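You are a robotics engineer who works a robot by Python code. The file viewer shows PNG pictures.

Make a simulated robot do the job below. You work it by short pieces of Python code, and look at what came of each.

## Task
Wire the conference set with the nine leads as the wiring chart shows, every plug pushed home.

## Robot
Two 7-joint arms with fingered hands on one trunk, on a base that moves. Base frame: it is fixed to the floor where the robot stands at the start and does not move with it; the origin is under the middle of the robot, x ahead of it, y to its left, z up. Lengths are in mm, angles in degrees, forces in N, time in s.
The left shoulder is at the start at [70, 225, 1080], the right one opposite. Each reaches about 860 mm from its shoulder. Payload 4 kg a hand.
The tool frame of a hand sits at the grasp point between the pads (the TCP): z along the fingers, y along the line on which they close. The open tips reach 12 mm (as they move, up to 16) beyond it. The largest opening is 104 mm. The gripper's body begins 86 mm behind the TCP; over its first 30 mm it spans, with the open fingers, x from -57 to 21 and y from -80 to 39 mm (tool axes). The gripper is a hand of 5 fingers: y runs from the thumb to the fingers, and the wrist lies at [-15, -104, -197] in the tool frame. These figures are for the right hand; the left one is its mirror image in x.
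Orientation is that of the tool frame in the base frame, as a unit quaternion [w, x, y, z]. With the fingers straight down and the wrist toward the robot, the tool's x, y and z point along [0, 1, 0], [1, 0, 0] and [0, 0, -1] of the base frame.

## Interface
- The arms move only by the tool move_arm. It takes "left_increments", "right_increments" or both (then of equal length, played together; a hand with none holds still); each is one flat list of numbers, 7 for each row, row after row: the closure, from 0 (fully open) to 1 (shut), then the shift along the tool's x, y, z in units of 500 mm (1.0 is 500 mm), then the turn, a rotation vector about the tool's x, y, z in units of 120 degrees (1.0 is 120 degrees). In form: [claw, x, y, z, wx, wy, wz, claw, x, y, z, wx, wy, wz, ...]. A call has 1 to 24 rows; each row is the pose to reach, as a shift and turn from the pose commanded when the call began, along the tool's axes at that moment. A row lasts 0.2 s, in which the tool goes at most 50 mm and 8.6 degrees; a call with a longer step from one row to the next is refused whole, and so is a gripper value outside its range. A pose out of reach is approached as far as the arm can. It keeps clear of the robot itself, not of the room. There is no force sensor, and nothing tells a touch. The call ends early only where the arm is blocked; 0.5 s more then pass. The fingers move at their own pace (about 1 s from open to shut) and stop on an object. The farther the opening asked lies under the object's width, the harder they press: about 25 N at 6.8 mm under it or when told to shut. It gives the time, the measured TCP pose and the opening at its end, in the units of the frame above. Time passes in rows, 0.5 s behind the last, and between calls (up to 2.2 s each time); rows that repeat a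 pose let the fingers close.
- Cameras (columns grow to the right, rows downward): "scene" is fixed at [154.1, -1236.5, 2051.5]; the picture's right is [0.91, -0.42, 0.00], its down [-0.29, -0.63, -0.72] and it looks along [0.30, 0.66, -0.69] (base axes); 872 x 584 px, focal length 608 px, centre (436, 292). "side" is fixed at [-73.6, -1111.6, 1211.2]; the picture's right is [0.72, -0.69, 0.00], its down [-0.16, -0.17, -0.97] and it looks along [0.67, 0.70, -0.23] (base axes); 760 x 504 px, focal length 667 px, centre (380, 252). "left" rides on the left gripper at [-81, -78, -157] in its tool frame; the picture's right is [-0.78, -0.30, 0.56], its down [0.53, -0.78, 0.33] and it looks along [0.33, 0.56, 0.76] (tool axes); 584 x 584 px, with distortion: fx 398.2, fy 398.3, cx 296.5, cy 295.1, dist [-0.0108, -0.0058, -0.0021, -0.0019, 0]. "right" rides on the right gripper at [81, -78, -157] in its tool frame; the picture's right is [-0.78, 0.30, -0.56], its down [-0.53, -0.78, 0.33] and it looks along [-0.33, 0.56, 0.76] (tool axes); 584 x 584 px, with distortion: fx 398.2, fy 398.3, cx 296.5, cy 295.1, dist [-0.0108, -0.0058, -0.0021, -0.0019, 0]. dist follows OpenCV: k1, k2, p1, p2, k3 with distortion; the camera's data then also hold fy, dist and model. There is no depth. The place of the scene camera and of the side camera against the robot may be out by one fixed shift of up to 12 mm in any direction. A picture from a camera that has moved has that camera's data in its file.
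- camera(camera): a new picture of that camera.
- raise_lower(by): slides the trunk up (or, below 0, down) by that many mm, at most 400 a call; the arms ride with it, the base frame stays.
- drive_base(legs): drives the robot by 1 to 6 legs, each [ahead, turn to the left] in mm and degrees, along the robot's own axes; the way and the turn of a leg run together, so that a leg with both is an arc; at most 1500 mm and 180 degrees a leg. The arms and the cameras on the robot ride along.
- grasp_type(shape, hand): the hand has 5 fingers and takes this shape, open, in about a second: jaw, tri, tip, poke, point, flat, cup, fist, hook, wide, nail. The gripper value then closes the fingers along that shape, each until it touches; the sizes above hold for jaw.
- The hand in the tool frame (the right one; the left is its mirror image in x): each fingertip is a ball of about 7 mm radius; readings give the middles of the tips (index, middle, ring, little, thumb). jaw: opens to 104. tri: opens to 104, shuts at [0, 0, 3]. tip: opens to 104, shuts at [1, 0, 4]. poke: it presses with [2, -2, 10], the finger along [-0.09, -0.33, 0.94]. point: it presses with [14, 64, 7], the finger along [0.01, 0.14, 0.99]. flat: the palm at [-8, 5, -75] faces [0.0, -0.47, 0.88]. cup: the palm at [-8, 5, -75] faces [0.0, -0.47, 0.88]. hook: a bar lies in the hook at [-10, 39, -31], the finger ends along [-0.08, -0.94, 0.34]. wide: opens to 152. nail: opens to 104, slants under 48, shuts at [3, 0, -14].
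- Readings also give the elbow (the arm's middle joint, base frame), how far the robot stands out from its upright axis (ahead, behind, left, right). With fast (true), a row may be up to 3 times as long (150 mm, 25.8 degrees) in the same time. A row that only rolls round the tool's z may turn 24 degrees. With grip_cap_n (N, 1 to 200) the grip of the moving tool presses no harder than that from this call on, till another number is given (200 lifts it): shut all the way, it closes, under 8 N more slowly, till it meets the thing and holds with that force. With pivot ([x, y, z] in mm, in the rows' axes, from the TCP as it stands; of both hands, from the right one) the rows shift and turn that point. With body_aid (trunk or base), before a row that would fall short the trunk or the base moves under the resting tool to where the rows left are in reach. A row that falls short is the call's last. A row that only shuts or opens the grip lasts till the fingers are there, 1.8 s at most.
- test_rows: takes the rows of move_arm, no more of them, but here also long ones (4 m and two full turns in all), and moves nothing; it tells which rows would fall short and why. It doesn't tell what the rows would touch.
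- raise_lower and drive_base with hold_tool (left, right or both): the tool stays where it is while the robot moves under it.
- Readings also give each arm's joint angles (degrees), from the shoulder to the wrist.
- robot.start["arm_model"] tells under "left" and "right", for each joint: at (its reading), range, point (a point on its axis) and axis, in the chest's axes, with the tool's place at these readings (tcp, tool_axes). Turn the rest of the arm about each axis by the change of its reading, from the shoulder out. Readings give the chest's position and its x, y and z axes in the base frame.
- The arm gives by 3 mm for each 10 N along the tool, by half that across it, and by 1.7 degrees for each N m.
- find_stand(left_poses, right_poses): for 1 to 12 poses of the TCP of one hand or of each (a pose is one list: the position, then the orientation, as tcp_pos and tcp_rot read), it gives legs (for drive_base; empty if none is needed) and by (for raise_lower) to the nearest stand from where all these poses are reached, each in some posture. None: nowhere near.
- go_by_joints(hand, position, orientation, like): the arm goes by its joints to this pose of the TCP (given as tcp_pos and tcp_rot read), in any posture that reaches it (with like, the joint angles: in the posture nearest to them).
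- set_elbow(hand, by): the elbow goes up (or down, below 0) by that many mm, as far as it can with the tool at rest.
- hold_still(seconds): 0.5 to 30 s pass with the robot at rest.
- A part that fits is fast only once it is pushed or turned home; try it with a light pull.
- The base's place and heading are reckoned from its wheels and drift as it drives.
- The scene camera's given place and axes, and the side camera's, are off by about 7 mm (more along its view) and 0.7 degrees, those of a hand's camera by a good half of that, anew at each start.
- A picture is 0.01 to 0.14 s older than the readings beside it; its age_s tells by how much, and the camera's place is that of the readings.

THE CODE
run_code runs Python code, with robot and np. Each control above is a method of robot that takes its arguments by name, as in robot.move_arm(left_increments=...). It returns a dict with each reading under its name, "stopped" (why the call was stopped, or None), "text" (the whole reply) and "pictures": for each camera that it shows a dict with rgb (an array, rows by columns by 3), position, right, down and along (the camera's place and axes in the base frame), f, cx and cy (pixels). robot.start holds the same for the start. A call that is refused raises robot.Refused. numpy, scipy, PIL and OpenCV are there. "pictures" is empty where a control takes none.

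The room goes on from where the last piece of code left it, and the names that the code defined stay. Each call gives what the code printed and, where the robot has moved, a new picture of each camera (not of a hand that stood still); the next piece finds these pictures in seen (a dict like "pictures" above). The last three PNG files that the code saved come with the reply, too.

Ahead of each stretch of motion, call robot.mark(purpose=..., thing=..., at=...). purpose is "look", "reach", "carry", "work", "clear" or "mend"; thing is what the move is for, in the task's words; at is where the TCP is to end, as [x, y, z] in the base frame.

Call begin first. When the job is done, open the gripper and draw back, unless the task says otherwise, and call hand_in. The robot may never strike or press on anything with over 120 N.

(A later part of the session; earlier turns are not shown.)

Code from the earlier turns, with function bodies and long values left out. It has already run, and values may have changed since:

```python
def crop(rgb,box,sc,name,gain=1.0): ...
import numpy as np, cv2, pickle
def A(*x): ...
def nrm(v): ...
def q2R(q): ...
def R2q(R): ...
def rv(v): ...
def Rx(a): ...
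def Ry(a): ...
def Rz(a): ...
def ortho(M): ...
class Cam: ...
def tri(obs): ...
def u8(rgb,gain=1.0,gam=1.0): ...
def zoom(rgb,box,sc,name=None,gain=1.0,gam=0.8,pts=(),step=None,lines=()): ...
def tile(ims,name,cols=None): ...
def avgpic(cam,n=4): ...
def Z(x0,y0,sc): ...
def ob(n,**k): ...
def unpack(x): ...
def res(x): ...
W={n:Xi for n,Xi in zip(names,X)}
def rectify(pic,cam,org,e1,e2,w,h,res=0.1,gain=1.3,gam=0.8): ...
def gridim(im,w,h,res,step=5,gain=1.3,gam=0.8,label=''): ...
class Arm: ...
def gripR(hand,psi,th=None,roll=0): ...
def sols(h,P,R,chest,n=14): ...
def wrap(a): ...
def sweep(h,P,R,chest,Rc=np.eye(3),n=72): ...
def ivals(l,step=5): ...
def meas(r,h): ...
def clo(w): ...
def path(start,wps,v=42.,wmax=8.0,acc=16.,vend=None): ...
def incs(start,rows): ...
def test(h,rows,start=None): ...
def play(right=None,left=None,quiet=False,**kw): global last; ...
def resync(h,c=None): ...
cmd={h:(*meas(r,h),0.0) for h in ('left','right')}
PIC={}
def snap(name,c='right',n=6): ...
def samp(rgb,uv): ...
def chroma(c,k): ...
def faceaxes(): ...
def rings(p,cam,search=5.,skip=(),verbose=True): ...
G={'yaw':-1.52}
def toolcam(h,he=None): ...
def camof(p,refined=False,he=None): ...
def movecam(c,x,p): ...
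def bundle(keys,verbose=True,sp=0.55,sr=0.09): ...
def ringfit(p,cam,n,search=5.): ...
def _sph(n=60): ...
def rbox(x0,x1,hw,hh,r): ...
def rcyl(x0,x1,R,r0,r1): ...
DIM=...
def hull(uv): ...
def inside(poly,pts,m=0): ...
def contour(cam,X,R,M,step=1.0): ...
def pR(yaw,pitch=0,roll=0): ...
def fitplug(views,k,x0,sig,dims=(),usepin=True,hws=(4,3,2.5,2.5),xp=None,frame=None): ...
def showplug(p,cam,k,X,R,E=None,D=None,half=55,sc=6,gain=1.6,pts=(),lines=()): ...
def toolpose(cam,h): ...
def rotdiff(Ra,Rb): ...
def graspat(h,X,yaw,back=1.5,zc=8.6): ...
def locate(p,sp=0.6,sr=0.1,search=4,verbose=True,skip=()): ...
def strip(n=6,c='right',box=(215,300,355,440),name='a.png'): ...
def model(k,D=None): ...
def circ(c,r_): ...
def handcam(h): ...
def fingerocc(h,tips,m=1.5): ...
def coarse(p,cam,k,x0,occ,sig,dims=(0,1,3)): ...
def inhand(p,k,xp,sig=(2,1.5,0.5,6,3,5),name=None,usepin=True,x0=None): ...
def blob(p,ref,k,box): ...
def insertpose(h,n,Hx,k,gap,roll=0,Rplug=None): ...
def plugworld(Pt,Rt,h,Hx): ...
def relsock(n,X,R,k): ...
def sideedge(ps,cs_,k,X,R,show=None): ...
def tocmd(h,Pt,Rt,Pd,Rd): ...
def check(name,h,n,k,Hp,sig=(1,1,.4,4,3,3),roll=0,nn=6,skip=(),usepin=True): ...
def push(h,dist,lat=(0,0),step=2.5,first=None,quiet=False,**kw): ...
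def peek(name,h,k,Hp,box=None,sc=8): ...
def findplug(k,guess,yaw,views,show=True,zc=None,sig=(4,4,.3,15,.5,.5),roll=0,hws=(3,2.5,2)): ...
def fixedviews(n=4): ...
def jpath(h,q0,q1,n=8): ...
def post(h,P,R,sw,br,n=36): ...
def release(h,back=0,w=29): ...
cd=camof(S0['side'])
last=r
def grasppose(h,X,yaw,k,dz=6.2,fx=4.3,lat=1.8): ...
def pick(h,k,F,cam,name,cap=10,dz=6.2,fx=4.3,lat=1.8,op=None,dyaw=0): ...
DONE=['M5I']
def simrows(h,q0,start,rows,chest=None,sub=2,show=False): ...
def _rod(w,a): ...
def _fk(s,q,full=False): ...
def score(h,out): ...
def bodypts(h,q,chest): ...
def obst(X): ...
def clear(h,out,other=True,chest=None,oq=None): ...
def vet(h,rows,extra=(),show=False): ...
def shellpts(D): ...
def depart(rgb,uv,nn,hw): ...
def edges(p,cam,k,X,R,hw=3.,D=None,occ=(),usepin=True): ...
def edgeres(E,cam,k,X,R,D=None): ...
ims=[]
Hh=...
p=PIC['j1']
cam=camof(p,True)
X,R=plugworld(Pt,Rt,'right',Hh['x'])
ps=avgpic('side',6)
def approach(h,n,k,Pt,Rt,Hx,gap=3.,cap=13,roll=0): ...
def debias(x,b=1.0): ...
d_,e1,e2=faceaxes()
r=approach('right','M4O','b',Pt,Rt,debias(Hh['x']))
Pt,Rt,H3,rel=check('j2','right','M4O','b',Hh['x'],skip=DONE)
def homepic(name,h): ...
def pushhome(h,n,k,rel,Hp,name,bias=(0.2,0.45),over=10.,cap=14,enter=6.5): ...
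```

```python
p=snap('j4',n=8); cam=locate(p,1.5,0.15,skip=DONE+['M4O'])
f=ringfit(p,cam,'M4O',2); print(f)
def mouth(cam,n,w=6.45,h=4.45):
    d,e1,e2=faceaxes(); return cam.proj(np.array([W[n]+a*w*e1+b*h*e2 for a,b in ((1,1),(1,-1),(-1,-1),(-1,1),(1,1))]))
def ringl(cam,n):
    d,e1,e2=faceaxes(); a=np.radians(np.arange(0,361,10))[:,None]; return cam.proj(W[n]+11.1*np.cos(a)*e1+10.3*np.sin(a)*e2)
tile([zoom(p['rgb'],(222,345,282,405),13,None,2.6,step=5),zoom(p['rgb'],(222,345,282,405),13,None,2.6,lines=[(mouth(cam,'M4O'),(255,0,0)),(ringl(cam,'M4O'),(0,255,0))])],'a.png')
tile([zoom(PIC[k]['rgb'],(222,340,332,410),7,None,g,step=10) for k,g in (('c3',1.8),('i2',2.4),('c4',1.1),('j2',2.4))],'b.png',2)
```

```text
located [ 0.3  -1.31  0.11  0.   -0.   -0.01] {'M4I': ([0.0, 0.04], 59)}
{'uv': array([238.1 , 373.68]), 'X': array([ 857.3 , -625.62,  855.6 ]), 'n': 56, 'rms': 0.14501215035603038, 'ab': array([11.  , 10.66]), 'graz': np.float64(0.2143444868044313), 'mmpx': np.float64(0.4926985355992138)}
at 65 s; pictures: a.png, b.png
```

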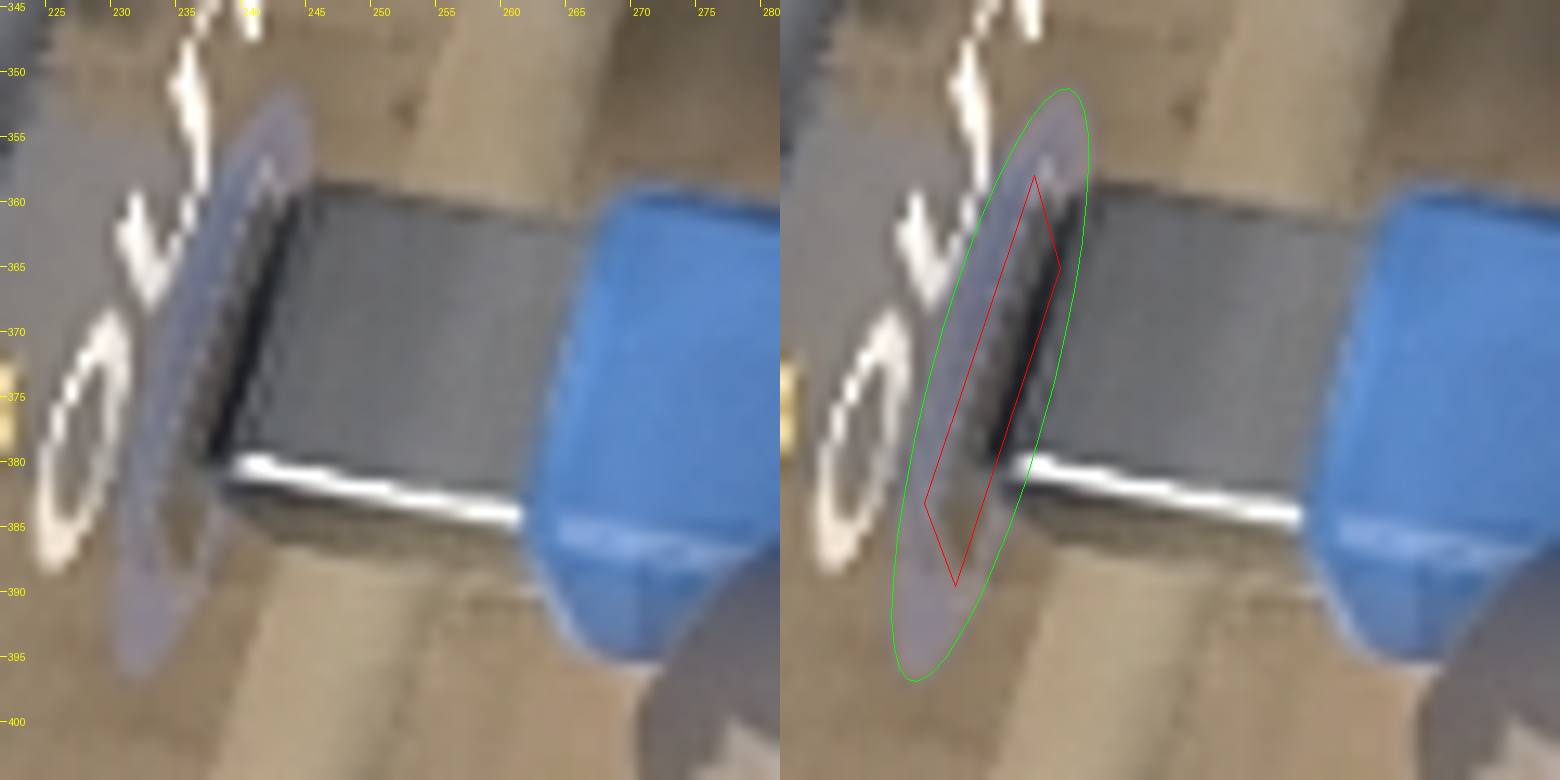

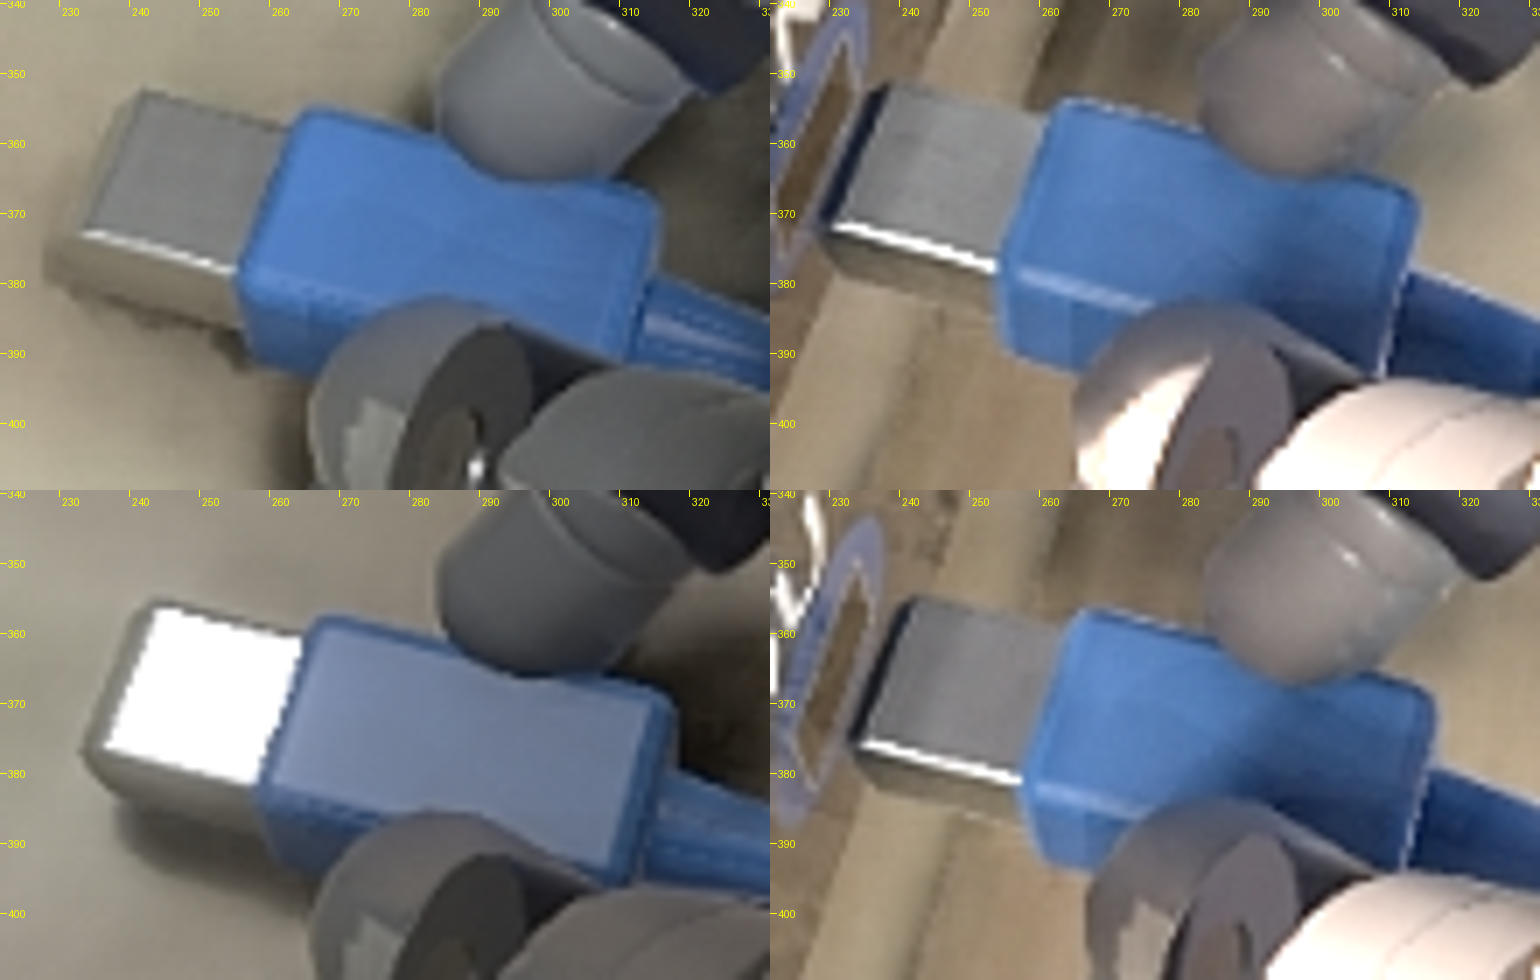

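```python
def onface(cam,uv,n):
    d,e1,e2=faceaxes(); r_=cam.ray(np.array(uv,float)); X=cam.C+r_*((W[n]-cam.C)@d)/(r_@d); return Rz(G['yaw']).T@(X-W[n])
print(onface(cam,(242.4,361),'M4O'),onface(cam,(237.2,379.5),'M4O'))
# look at the rear edge and the profiles across the nose
Hc=inhand(p,'b',[2.1,2.4,-6.5,5,0,-5],sig=(2,2,.4,5,8,4))
cam_h=handcam('right')
for k,x in (('g1',None),('c3',[5.27,2.11,-6.53,.9,0,1.76]),('i2',[6.49,2.04,-6.25,2.08,6.6,1.2]),('c4',[3.72,2.61,-6.21,2.29,0,-.96]),('j2',[4.47,2.53,-6.03,3.44,4.54,-5.46])):
    if x is None: c=camof(PIC[k],True); X=A(823.94,179.29,788.6); R=pR(91.41)
    else: c=cam_h; X=A(*x[:3]); R=pR(*x[3:])
    ys=np.linspace(-3.5,2,8)
    for nm,xs,z in (('nose',np.arange(21.5,27,.4),3.9),('front',np.arange(9.5,15,.4),5.5),('rear',np.arange(-15,-9.5,.4),5.5)):
        Pp=X+np.stack(np.broadcast_arrays(xs[:,None],ys[None,:],z),-1)@R.T; v=samp(PIC[k]['rgb'],c.proj(Pp)).mean(1)@A(.3,.59,.11)
        print(k,nm,'%.1f'%xs[0],np.round(v).astype(int))
```

```text
[-0.   -6.87 -0.2 ] [ 0.    2.1  -2.13]
in hand [ 2.32  2.11 -6.37  6.81  2.61 -9.04] sd [0.14 0.19 0.38 0.73 1.45 1.56] mad 0.17 112 tip [27.32  5.1  -5.22]
g1 nose 21.5 [59 59 60 61 59 56 59 62 62 67 71 72 73 74]
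g1 front 9.5 [57 57 57 58 58 54 48 43 48 56 57 57 58 58]
g1 rear -15.0 [36 37 37 35 35 39 40 44 48 49 51 50 50 51]
c3 nose 21.5 [60 60 61 61 60 56 56 61 61 64 70 72 73 74]
c3 front 9.5 [57 57 58 58 57 53 47 43 48 55 56 56 57 58]
c3 rear -15.0 [36 35 34 33 39 39 40 43 44 45 44 44 44 45]
i2 nose 21.5 [44 43 43 42 41 39 22  9 10 24 37 34 26 24]
i2 front 9.5 [42 41 40 39 40 41 39 39 47 50 50 50 50 51]
i2 rear -15.0 [34 34 33 30 34 33 26 24 24 27 27 27 26 26]
c4 nose 21.5 [255 255 255 255 232 157 113 102 102 117 128 127 125 125]
c4 front 9.5 [108 109 111 114 115 102  85 123 222 255 255 255 255 255]
c4 rear -15.0 [39 37 36 41 42 36 37 46 47 55 78 88 87 87]
j2 nose 21.5 [39 39 39 38 36 23 10 13 28 37 40 35 28 28]
j2 front 9.5 [46 45 44 44 44 45 44 44 46 46 46 46 46 46]
j2 rear -15.0 [32 31 30 28 29 35 29 24 22 22 23 23 23 23]
at 65 s; pictures: none, as the robot has not moved
```

```python
robot.mark(purpose='mend',thing='blue plug into MIC 4: OUT',at=[826,-626,865])
r=push('right',-8.5,step=4.5)
Pt,Rt,H4,rel=check('j5','right','M4O','b',H3['x'],sig=(1.5,1,.4,4,3,3),skip=DONE)
H5=inhand(PIC['j5'],'b',[4.5,2,-7.3,2,-1,-4],sig=(1.5,1.5,.1,4,.2,3)); X,R=plugworld(Pt,Rt,'right',H5['x']); print(relsock('M4O',X,R,'b'))
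ps=avgpic('side',6); sideedge(ps,cd,'b',X,R)
tile([zoom(PIC[k]['rgb'],(222,340,332,410),7,None,2.4,step=10) for k in ('j2','j5')],'b.png',2)
```

```text
r t65.8 [ 827.  -627.3  861.8] err [ 0.48  0.22 -0.02] [0.11 0.02 0.11] w 9.0 q [ 23.  65. -16.  86.  26. -74. 115.] el [ 403. -519.  990.] cz 1119.2
located [-0.46  0.41 -0.42  0.    0.   -0.01] {'M4I': ([0.01, 0.01], 64), 'M4O': ([-0.08, -0.07], 55)}
in hand [ 4.23  2.57 -5.95  4.56  4.67 -7.14] sd [0.14 0.19 0.38 0.68 1.31 1.43] mad 0.20 110 tip [29.27  4.57 -3.9 ]
true-cmd [ 0.05  0.74 -0.7 ] tip rel M4O (array([-1.45,  0.86,  0.05]), array([ 0.76,  1.39, -3.58]))
in hand [ 4.34  2.04 -7.29  2.11 -0.97 -4.24] sd [0.08 0.12 0.1  0.43 0.2  1.75] mad 0.14 105 tip [29.51  2.97 -7.72]
(array([-1.54, -0.52, -3.86]), array([-1.35, -4.39, -0.82]))
587.6,331.2:0.45(20)  587.1,331.3:0.42(22)  586.6,331.4:0.35(25)  586.2,331.6:0.30(27)  585.7,331.7:0.23(30)  585.2,331.8:0.24(32)  584.7,332.0:0.23(34)  584.2,332.1:0.25(35)  583.8,332.2:0.27(36)  583.3,332.4:0.30(36)  582.8,332.5:0.31(36)  582.3,332.6:0.21(35)  581.8,332.8:0.10(35)  581.3,332.9:-0.05(34)  580.9,332.8:-0.08(35)  580.4,332.7:-0.06(35)  579.9,332.5:-0.05(35)  579.4,332.4:-0.07(35)  578.9,332.3:-0.10(35)  578.5,332.1:-0.15(35)  578.0,332.0:-0.20(35)  577.5,331.9:-0.21(34)  577.0,331.7:-0.17(32)  576.5,331.6:-0.12(28)  576.1,331.4:-0.08(24)
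at 66 s; pictures: scene, side, a.png, b.png
```

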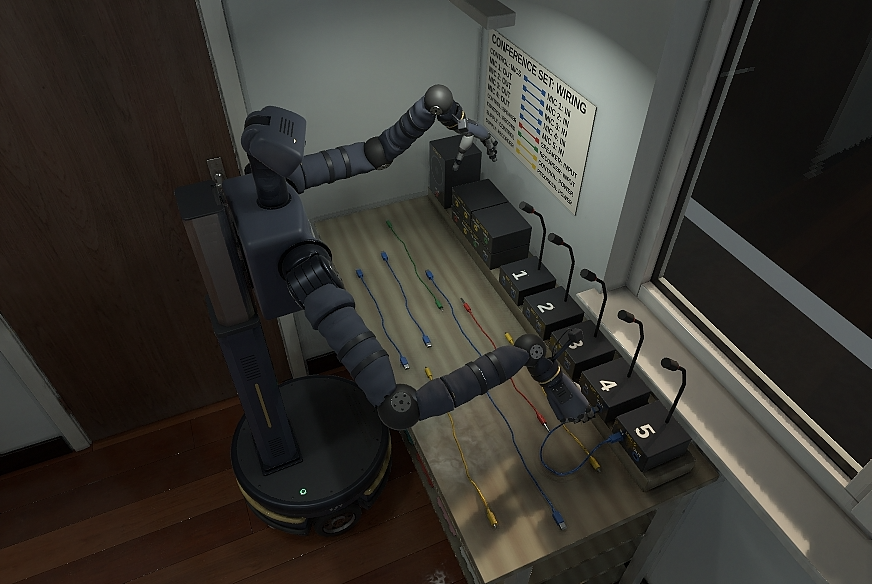

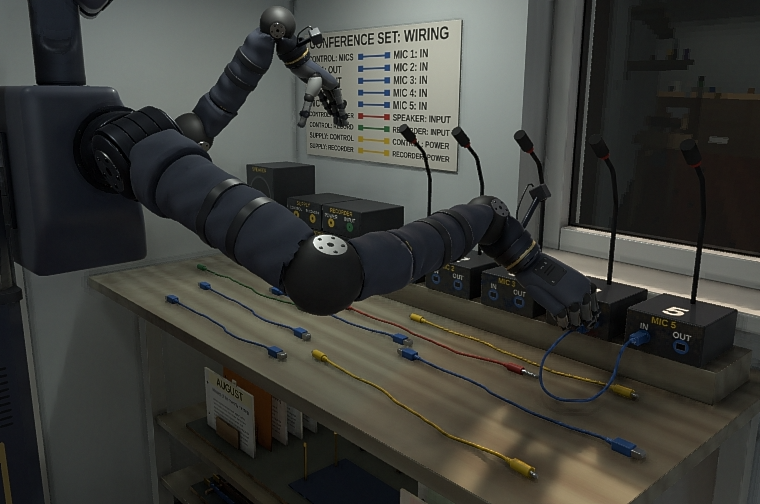

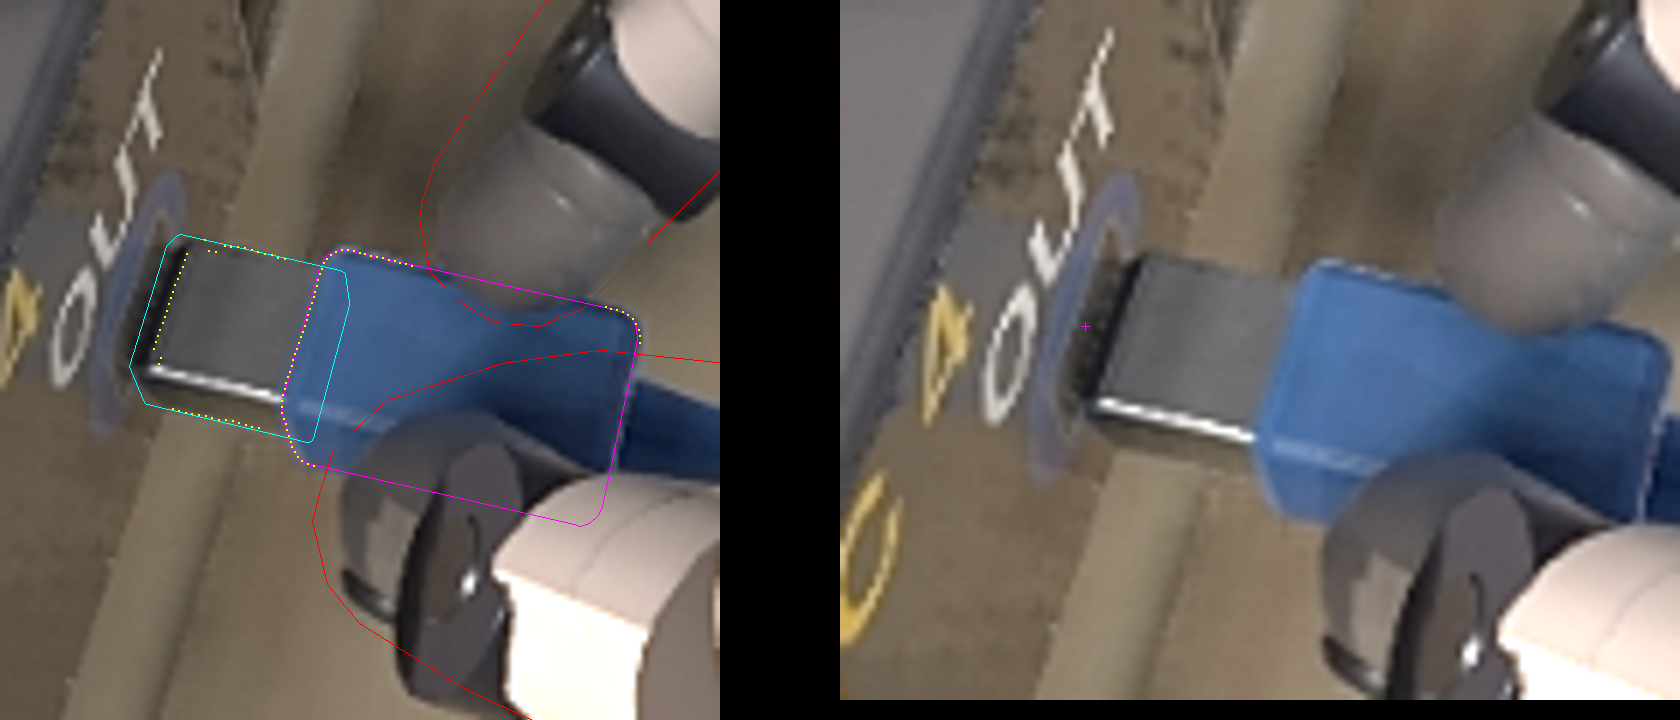

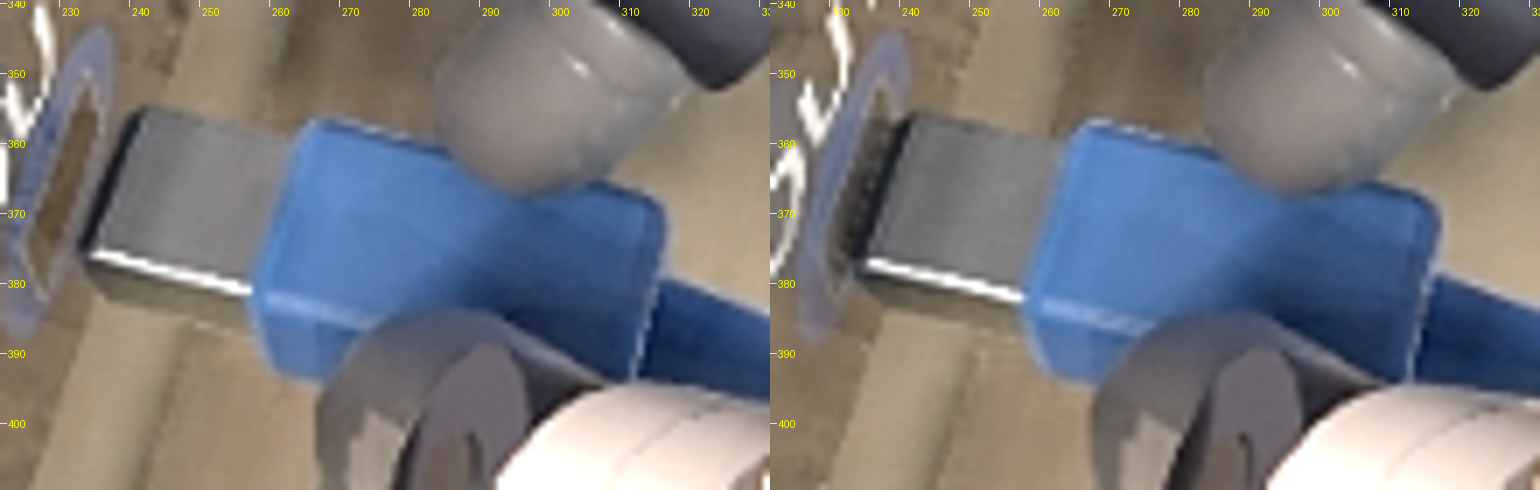

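```python
Pd,Rd=insertpose('right','M4O',H5['x'],'b',2.5); c1=tocmd('right',Pt,Rt,Pd,Rd); P,R,c=cmd['right']
r=play(right=[(P-d_*1.2+(c1[0]-P)*0.3,R,1),c1])
Pt,Rt,H6,rel=check('j6','right','M4O','b',H5['x'],sig=(1.5,1.5,.1,4,.3,3),skip=DONE)
```

```text
r t66.6 [ 824.8 -627.6  864.1] err [-0.16  0.14  0.71] [-0.14 -0.09  0.17] w 9.0 q [ 17.  68. -14.  88.  27. -68. 120.] el [ 385. -528. 1004.] cz 1119.6
located [-1.58 -0.12 -0.03 -0.04  0.    0.01] {'M4I': ([-0.02, 0.01], 67), 'M4O': ([0.05, -0.17], 57), 'M5O': ([-0.03, 0.13], 58)}
in hand [ 4.34  2.04 -7.29  2.01 -0.9  -4.05] sd [0.08 0.12 0.1  0.45 0.3  1.72] mad 0.20 102 tip [29.52  2.92 -7.68]
true-cmd [-1.29 -0.52 -0.24] tip rel M4O (array([-3.8 , -1.35,  0.5 ]), array([-0.06,  0.1 , -0.02]))
at 67 s; pictures: scene, right, side, a.png
```

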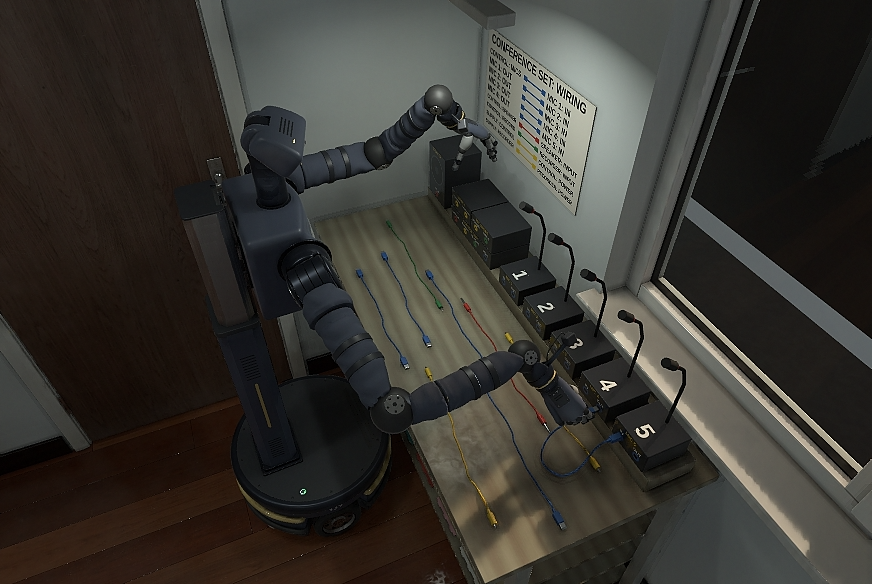

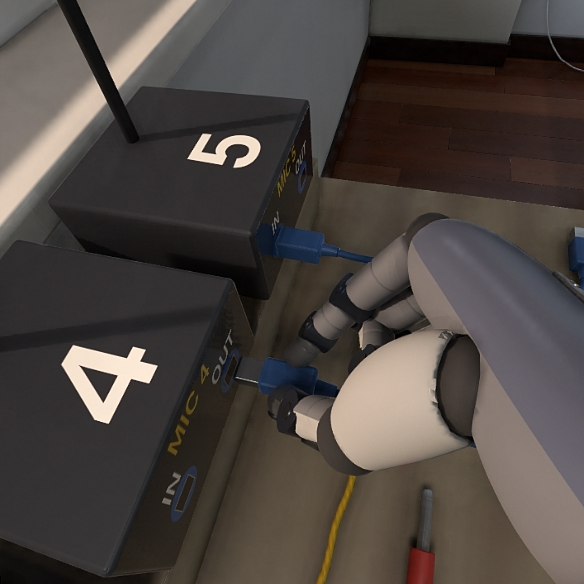

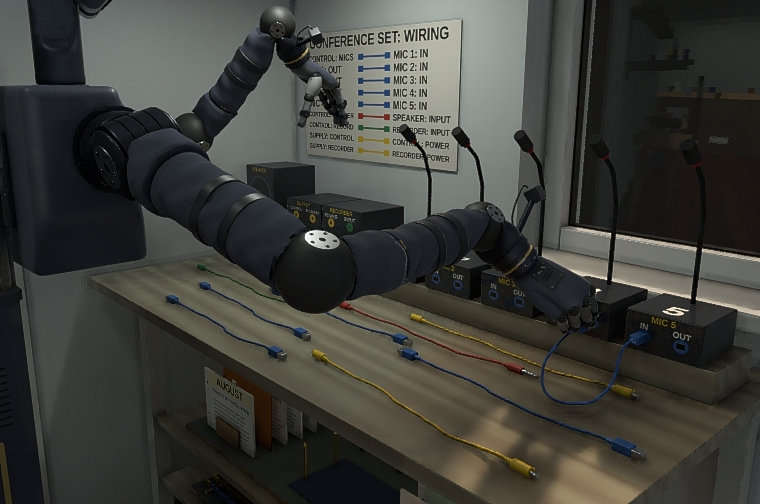

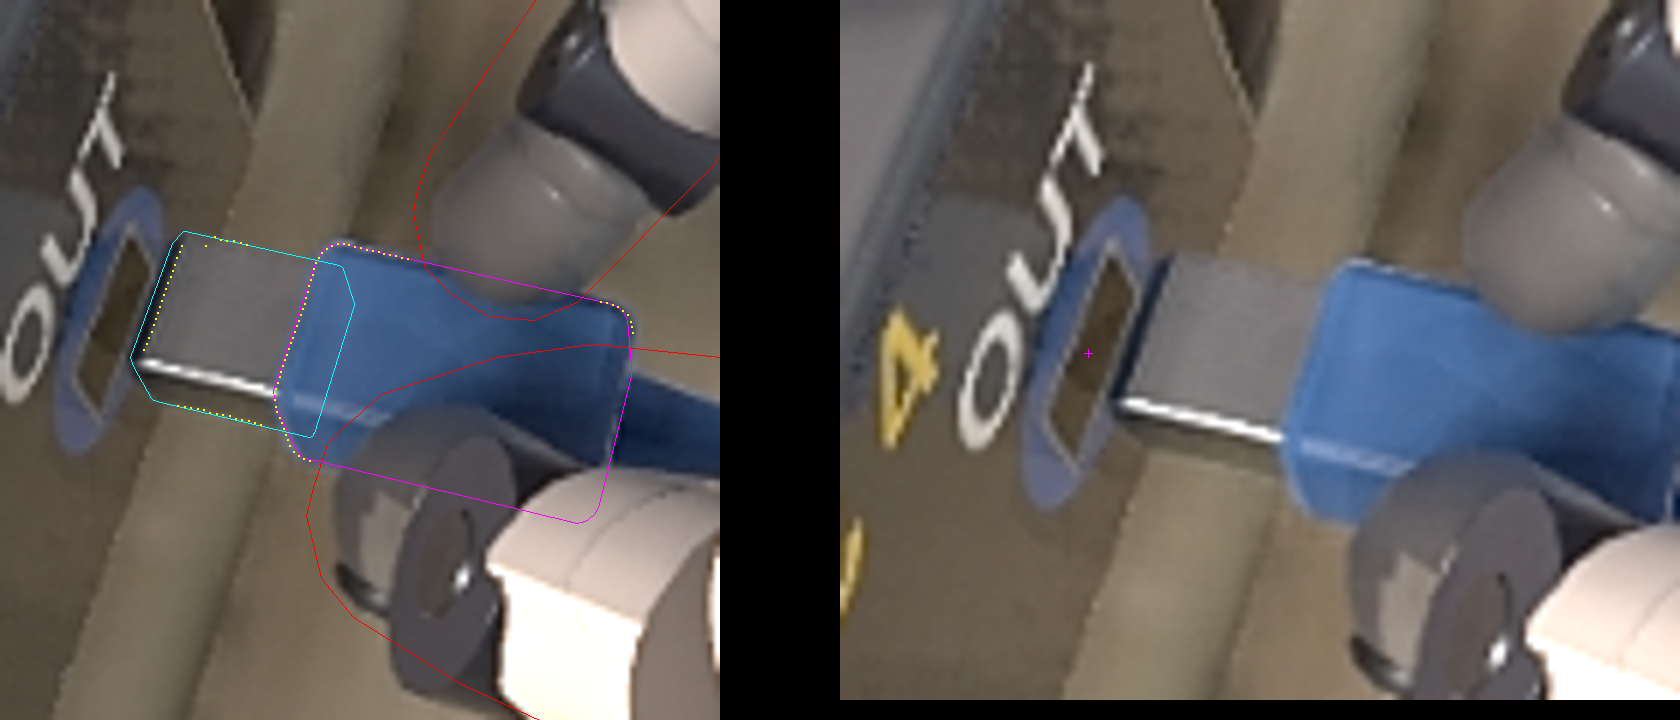

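```python
robot.mark(purpose='work',thing='blue plug into MIC 4: OUT',at=[841,-628,864])
r=push('right',7.5,lat=(0.9,-1.3),first=1.8,step=2)
Pt,Rt,H7,rel=check('j7','right','M4O','b',H5['x'],sig=(1.5,1.5,.1,4,.3,3),skip=DONE,usepin=False)
p=PIC['j7']; cam=camof(p,True)
tile([zoom(p['rgb'],(222,345,282,405),11,None,2.6,step=5),zoom(p['rgb'],(222,345,282,405),11,None,2.6,lines=[(mouth(cam,'M4O'),(255,0,0))])],'b.png')
```

```text
r t67.7 [ 830.7 -627.1  862.2] err [-1.78 -0.04  0.11] [0.15 0.01 0.03] w 9.0 q [ 20.  66. -15.  87.  26. -68. 119.] el [ 394. -524.  996.] cz 1119.6
located [ 0.3  -0.09 -0.05 -0.03  0.    0.02] {'M4I': ([-0.0, 0.02], 66), 'M4O': ([-0.02, -0.16], 55), 'M5O': ([0.06, 0.09], 54)}
in hand [ 3.84  2.03 -7.29  2.85 -0.93 -3.01] sd [0.08 0.12 0.1  0.58 0.3  1.87] mad 0.08 61 tip [29.    3.29 -7.7 ]
true-cmd [-1.88 -0.28 -0.34] tip rel M4O (array([ 2.61,  0.1 , -0.88]), array([0.59, 0.13, 1.35]))
at 68 s; pictures: scene, right, side, a.png, b.png
```

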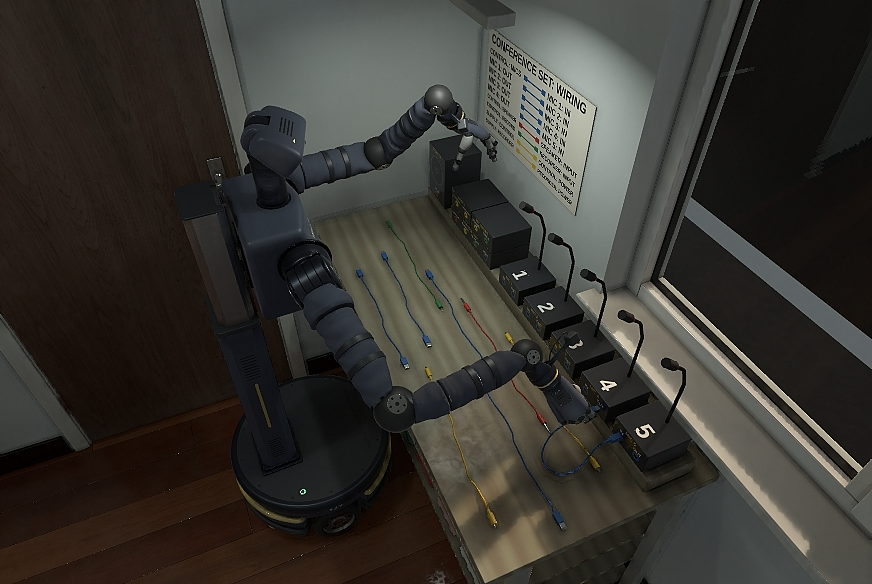

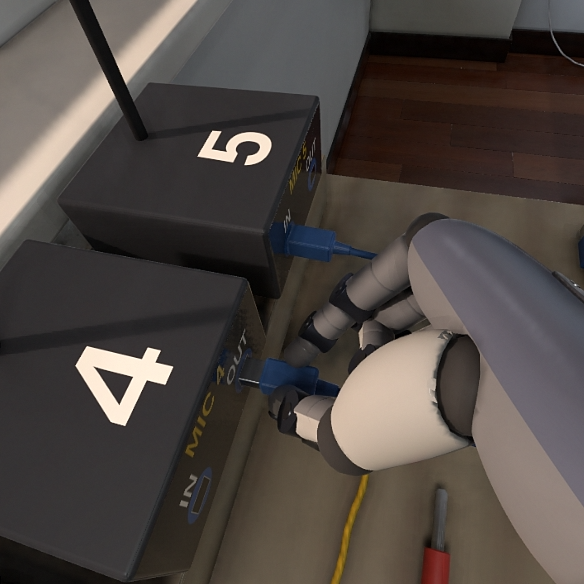

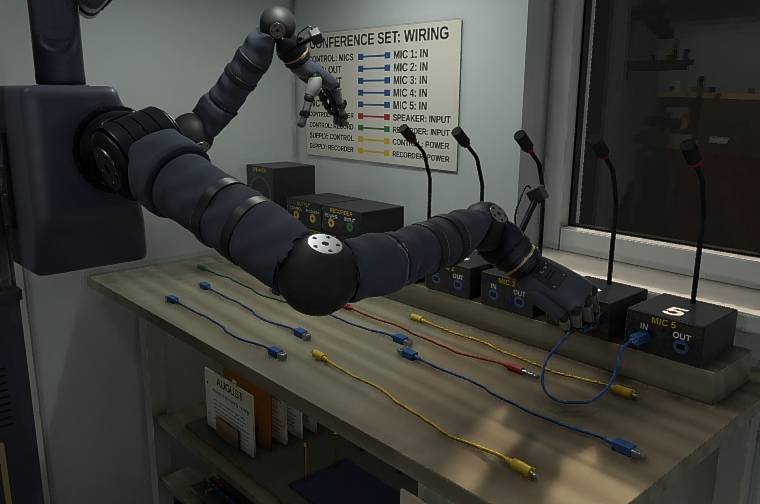

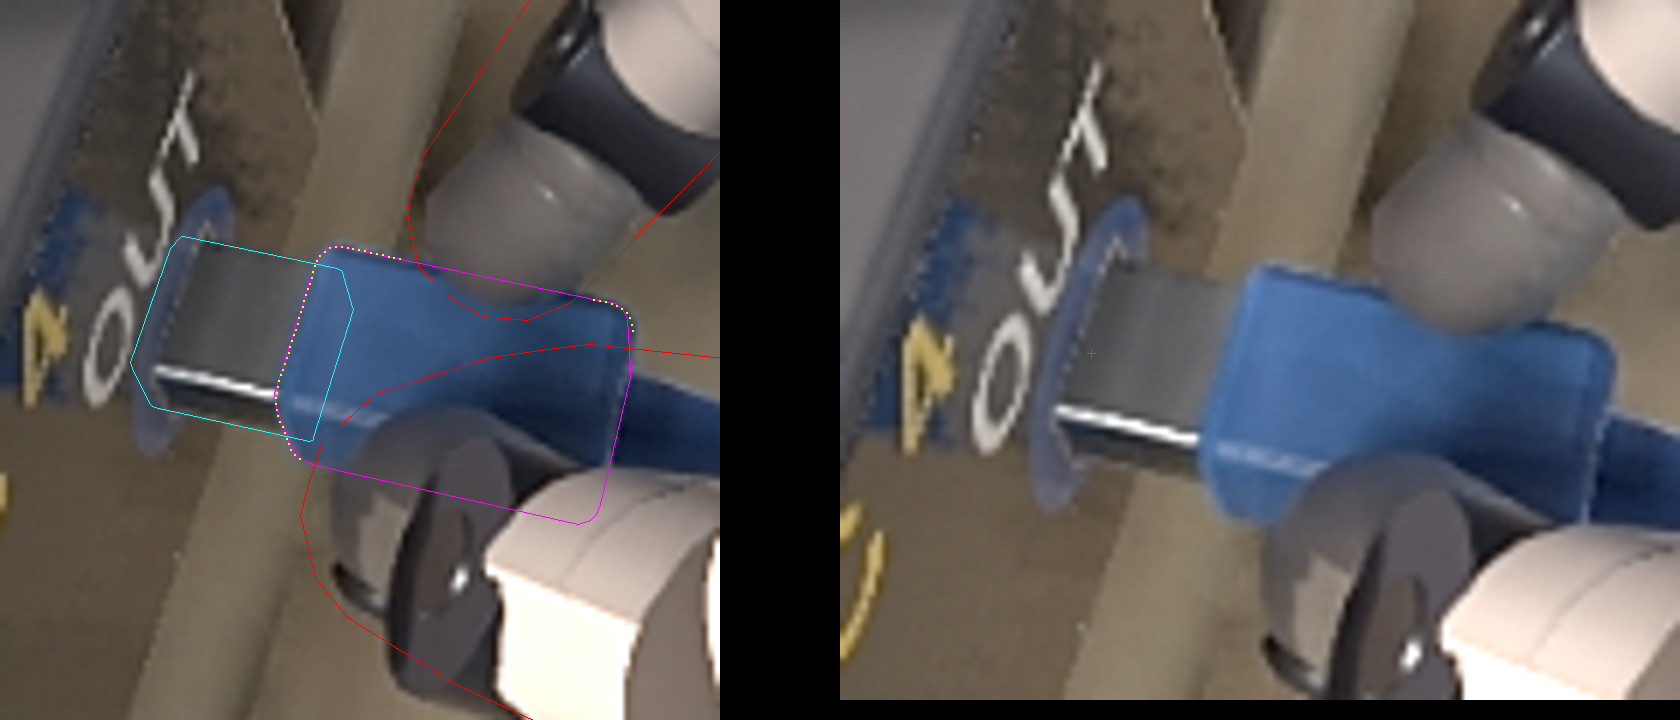

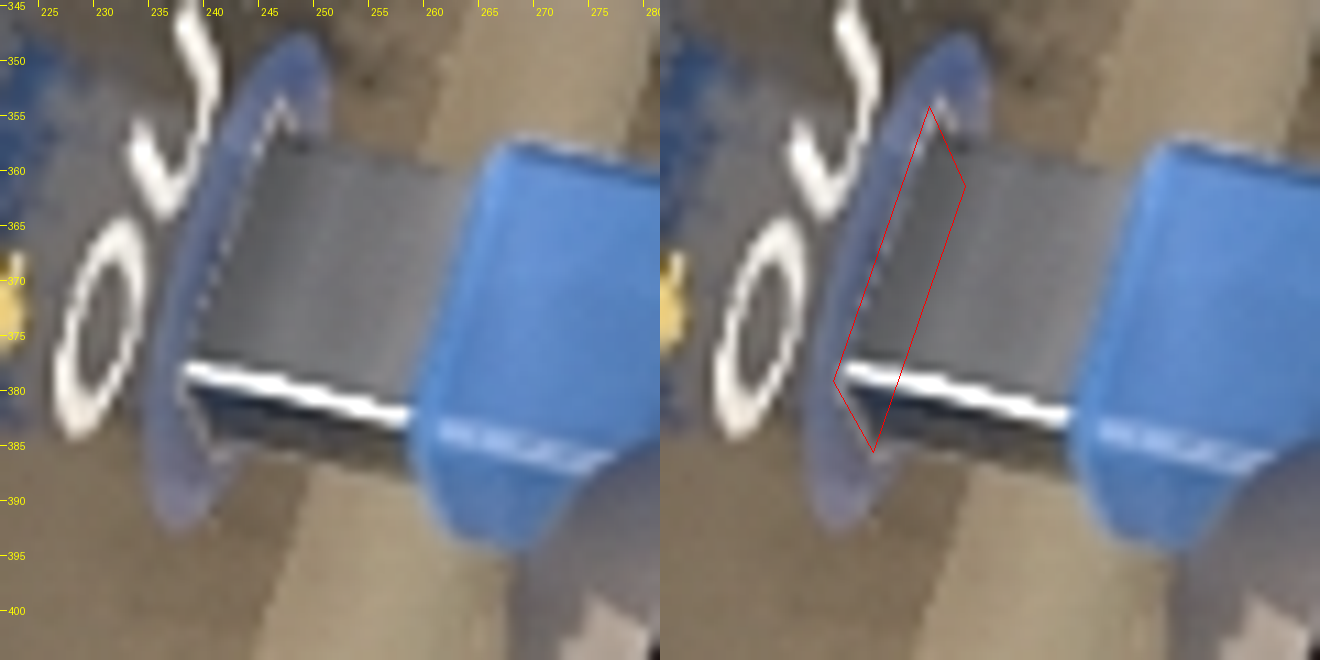

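```python
r=push('right',18.5,lat=(0.3,-0.5),first=2.5,step=2.7,grip_cap_n=14); print(r['right_fingertips'],r['chest axes'][2])
homepic('j8','right').save('b.png')
```

```text
r t69.6 [ 842.3 -629.5  866. ] err [-8.68 -2.22  4.41] [ 0.07  0.39 -0.35] w 9.8 q [ 24.  63. -17.  84.  25. -69. 116.] el [ 411. -517.  989.] cz 1119.3
[[1.3, 10.9, 3.4], [-8.5, -3.3, -58.9], [-25.0, -4.0, -65.7], [-36.7, -6.4, -69.9], [-3.4, -12.9, 1.7]] [-0.0026, 0.0004, 1.0]
at 70 s; pictures: scene, right, side, b.png
```

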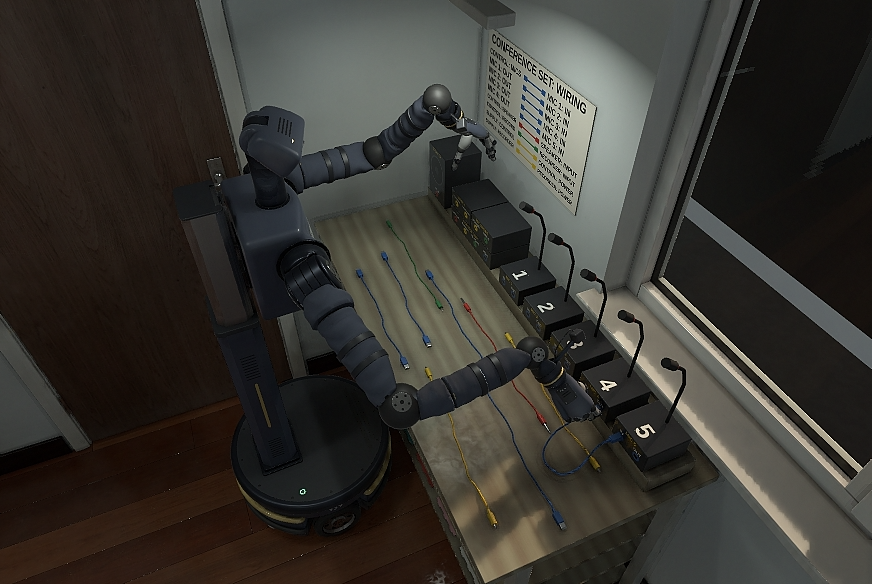

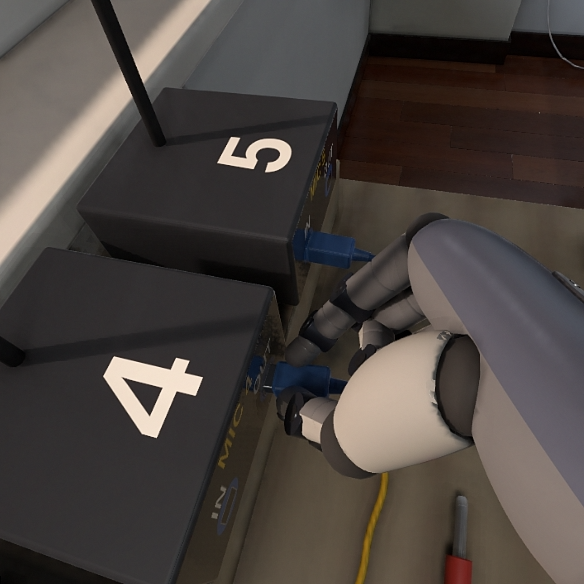

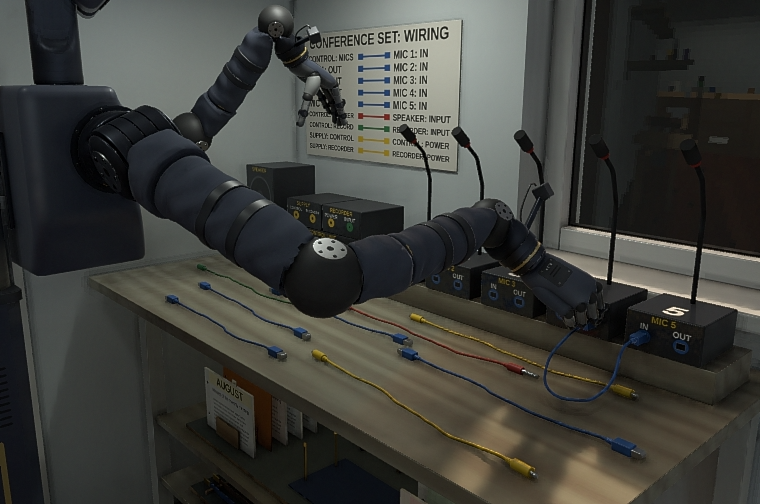

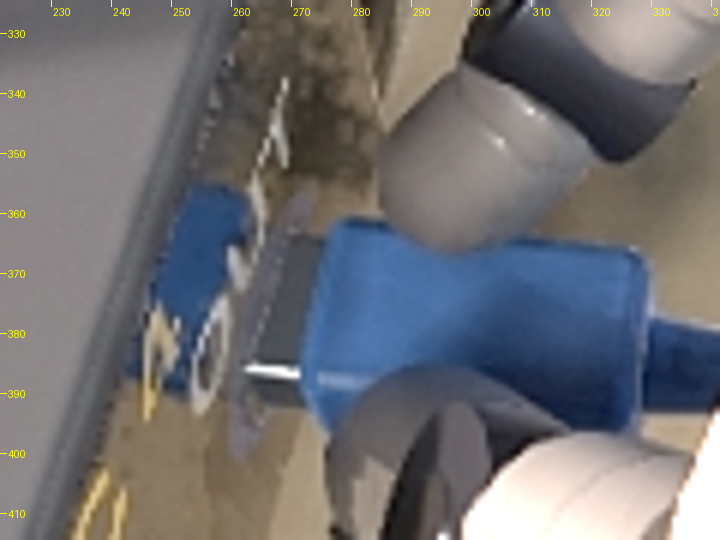

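```python
def inplug(name,h,n,k,Hp):
    p=snap(name,h,4); Hn=inhand(p,k,Hp,sig=(3,2,.3,8,1,4),usepin=False)
    cam=locate(p,1.5,0.15,skip=DONE,verbose=False); Pt,Rt=toolpose(cam,h); X,R=plugworld(Pt,Rt,h,Hn['x']); print('rings',list(p['rings']),'rel',relsock(n,X,R,k),'pinch',Rz(G['yaw']).T@(X-W[n]))
    box=(232,325,352,415) if h=='right' else (241,325,361,415)
    tile([Hn['im'],zoom(p['rgb'],box,7,None,2.4,step=10)],'b.png'); return Hn
robot.mark(purpose='mend',thing='blue plug into MIC 4: OUT',at=[841,-628,864])
r=push('right',-3,lat=(2.8,-3.0),step=3); print(r['right_fingertips'],r['chest axes'][2])
H8=inplug('j9','right','M4O','b',[0,2,-7,7,0,-3])
```

```text
r t70.2 [ 843.8 -626.2  862.6] err [-4.26 -1.8   4.01] [-0.2   0.04 -0.34] w 9.7 q [ 24.  63. -17.  84.  24. -69. 117.] el [ 406. -518.  988.] cz 1119.2
[[1.3, 10.9, 3.4], [-8.5, -3.3, -58.9], [-25.0, -4.0, -65.7], [-36.7, -6.4, -69.9], [-1.3, -12.4, 2.7]] [-0.0018, 0.0001, 1.0]
in hand [-0.16  1.28 -6.97  2.38 -0.2  -1.47] sd [0.11 0.23 0.3  0.81 0.96 3.35] mad 0.11 51 tip [25.02  2.33 -7.06]
rings ['M4I'] rel (array([11.05,  0.43, -0.27]), array([-0.12,  0.68,  2.53])) pinch [-14.14   0.49  -0.57]
at 70 s; pictures: scene, side, b.png
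```

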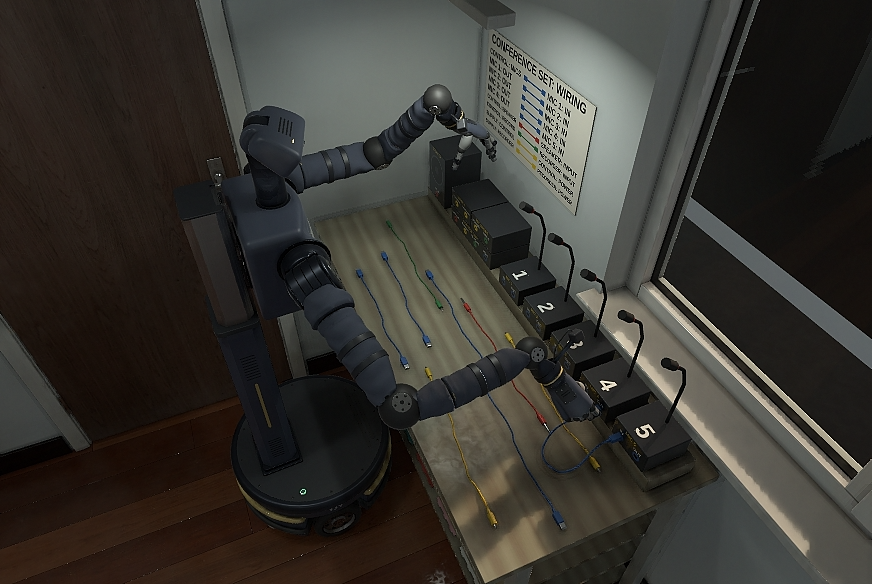

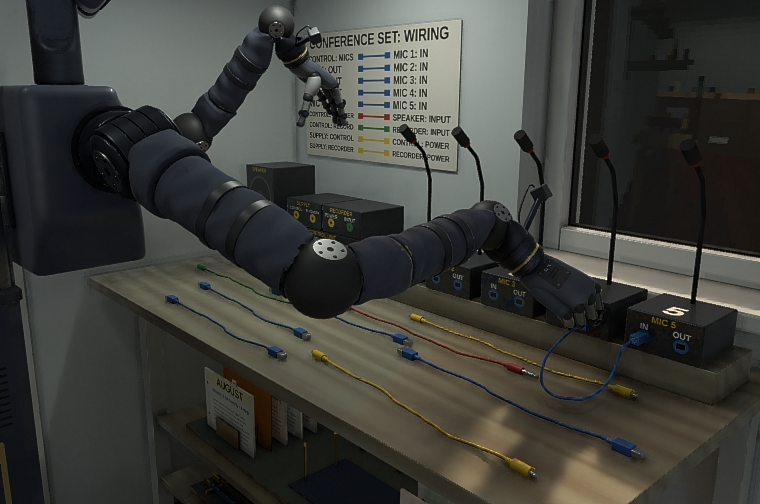

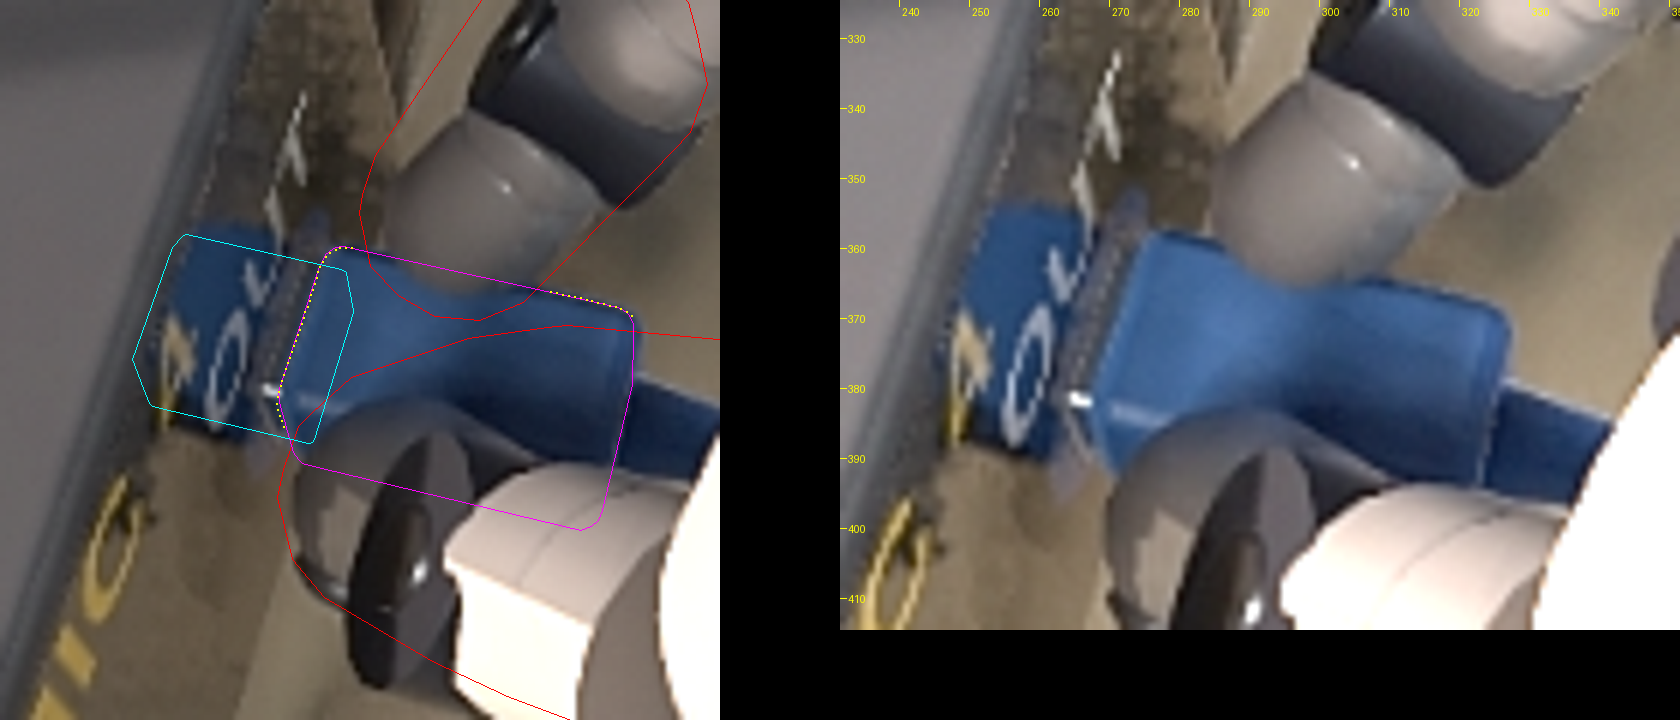

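```python
robot.mark(purpose='work',thing='blue plug into MIC 4: OUT',at=[845,-626,862])
r=push('right',5,lat=(0.7,-0.4),step=2.5); print(r['right_fingertips'],r['chest axes'][2])
p=snap('j10','right',4); tile([zoom(PIC[k]['rgb'],(240,335,340,410),8,None,2.5,step=10) for k in ('j9','j10')],'b.png',2)
```

```text
r t71.0 [ 846.1 -626.4  861.4] err [-6.98 -2.56  3.21] [-0.21 -0.07 -0.34] w 9.6 q [ 25.  63. -17.  83.  24. -69. 116.] el [ 414. -519.  985.] cz 1120.4
[[1.3, 10.9, 3.4], [-8.5, -3.3, -58.9], [-25.0, -4.0, -65.7], [-36.7, -6.4, -69.9], [-0.5, -14.5, 1.8]] [-0.0027, 0.0003, 1.0]
at 71 s; pictures: scene, side, b.png
```

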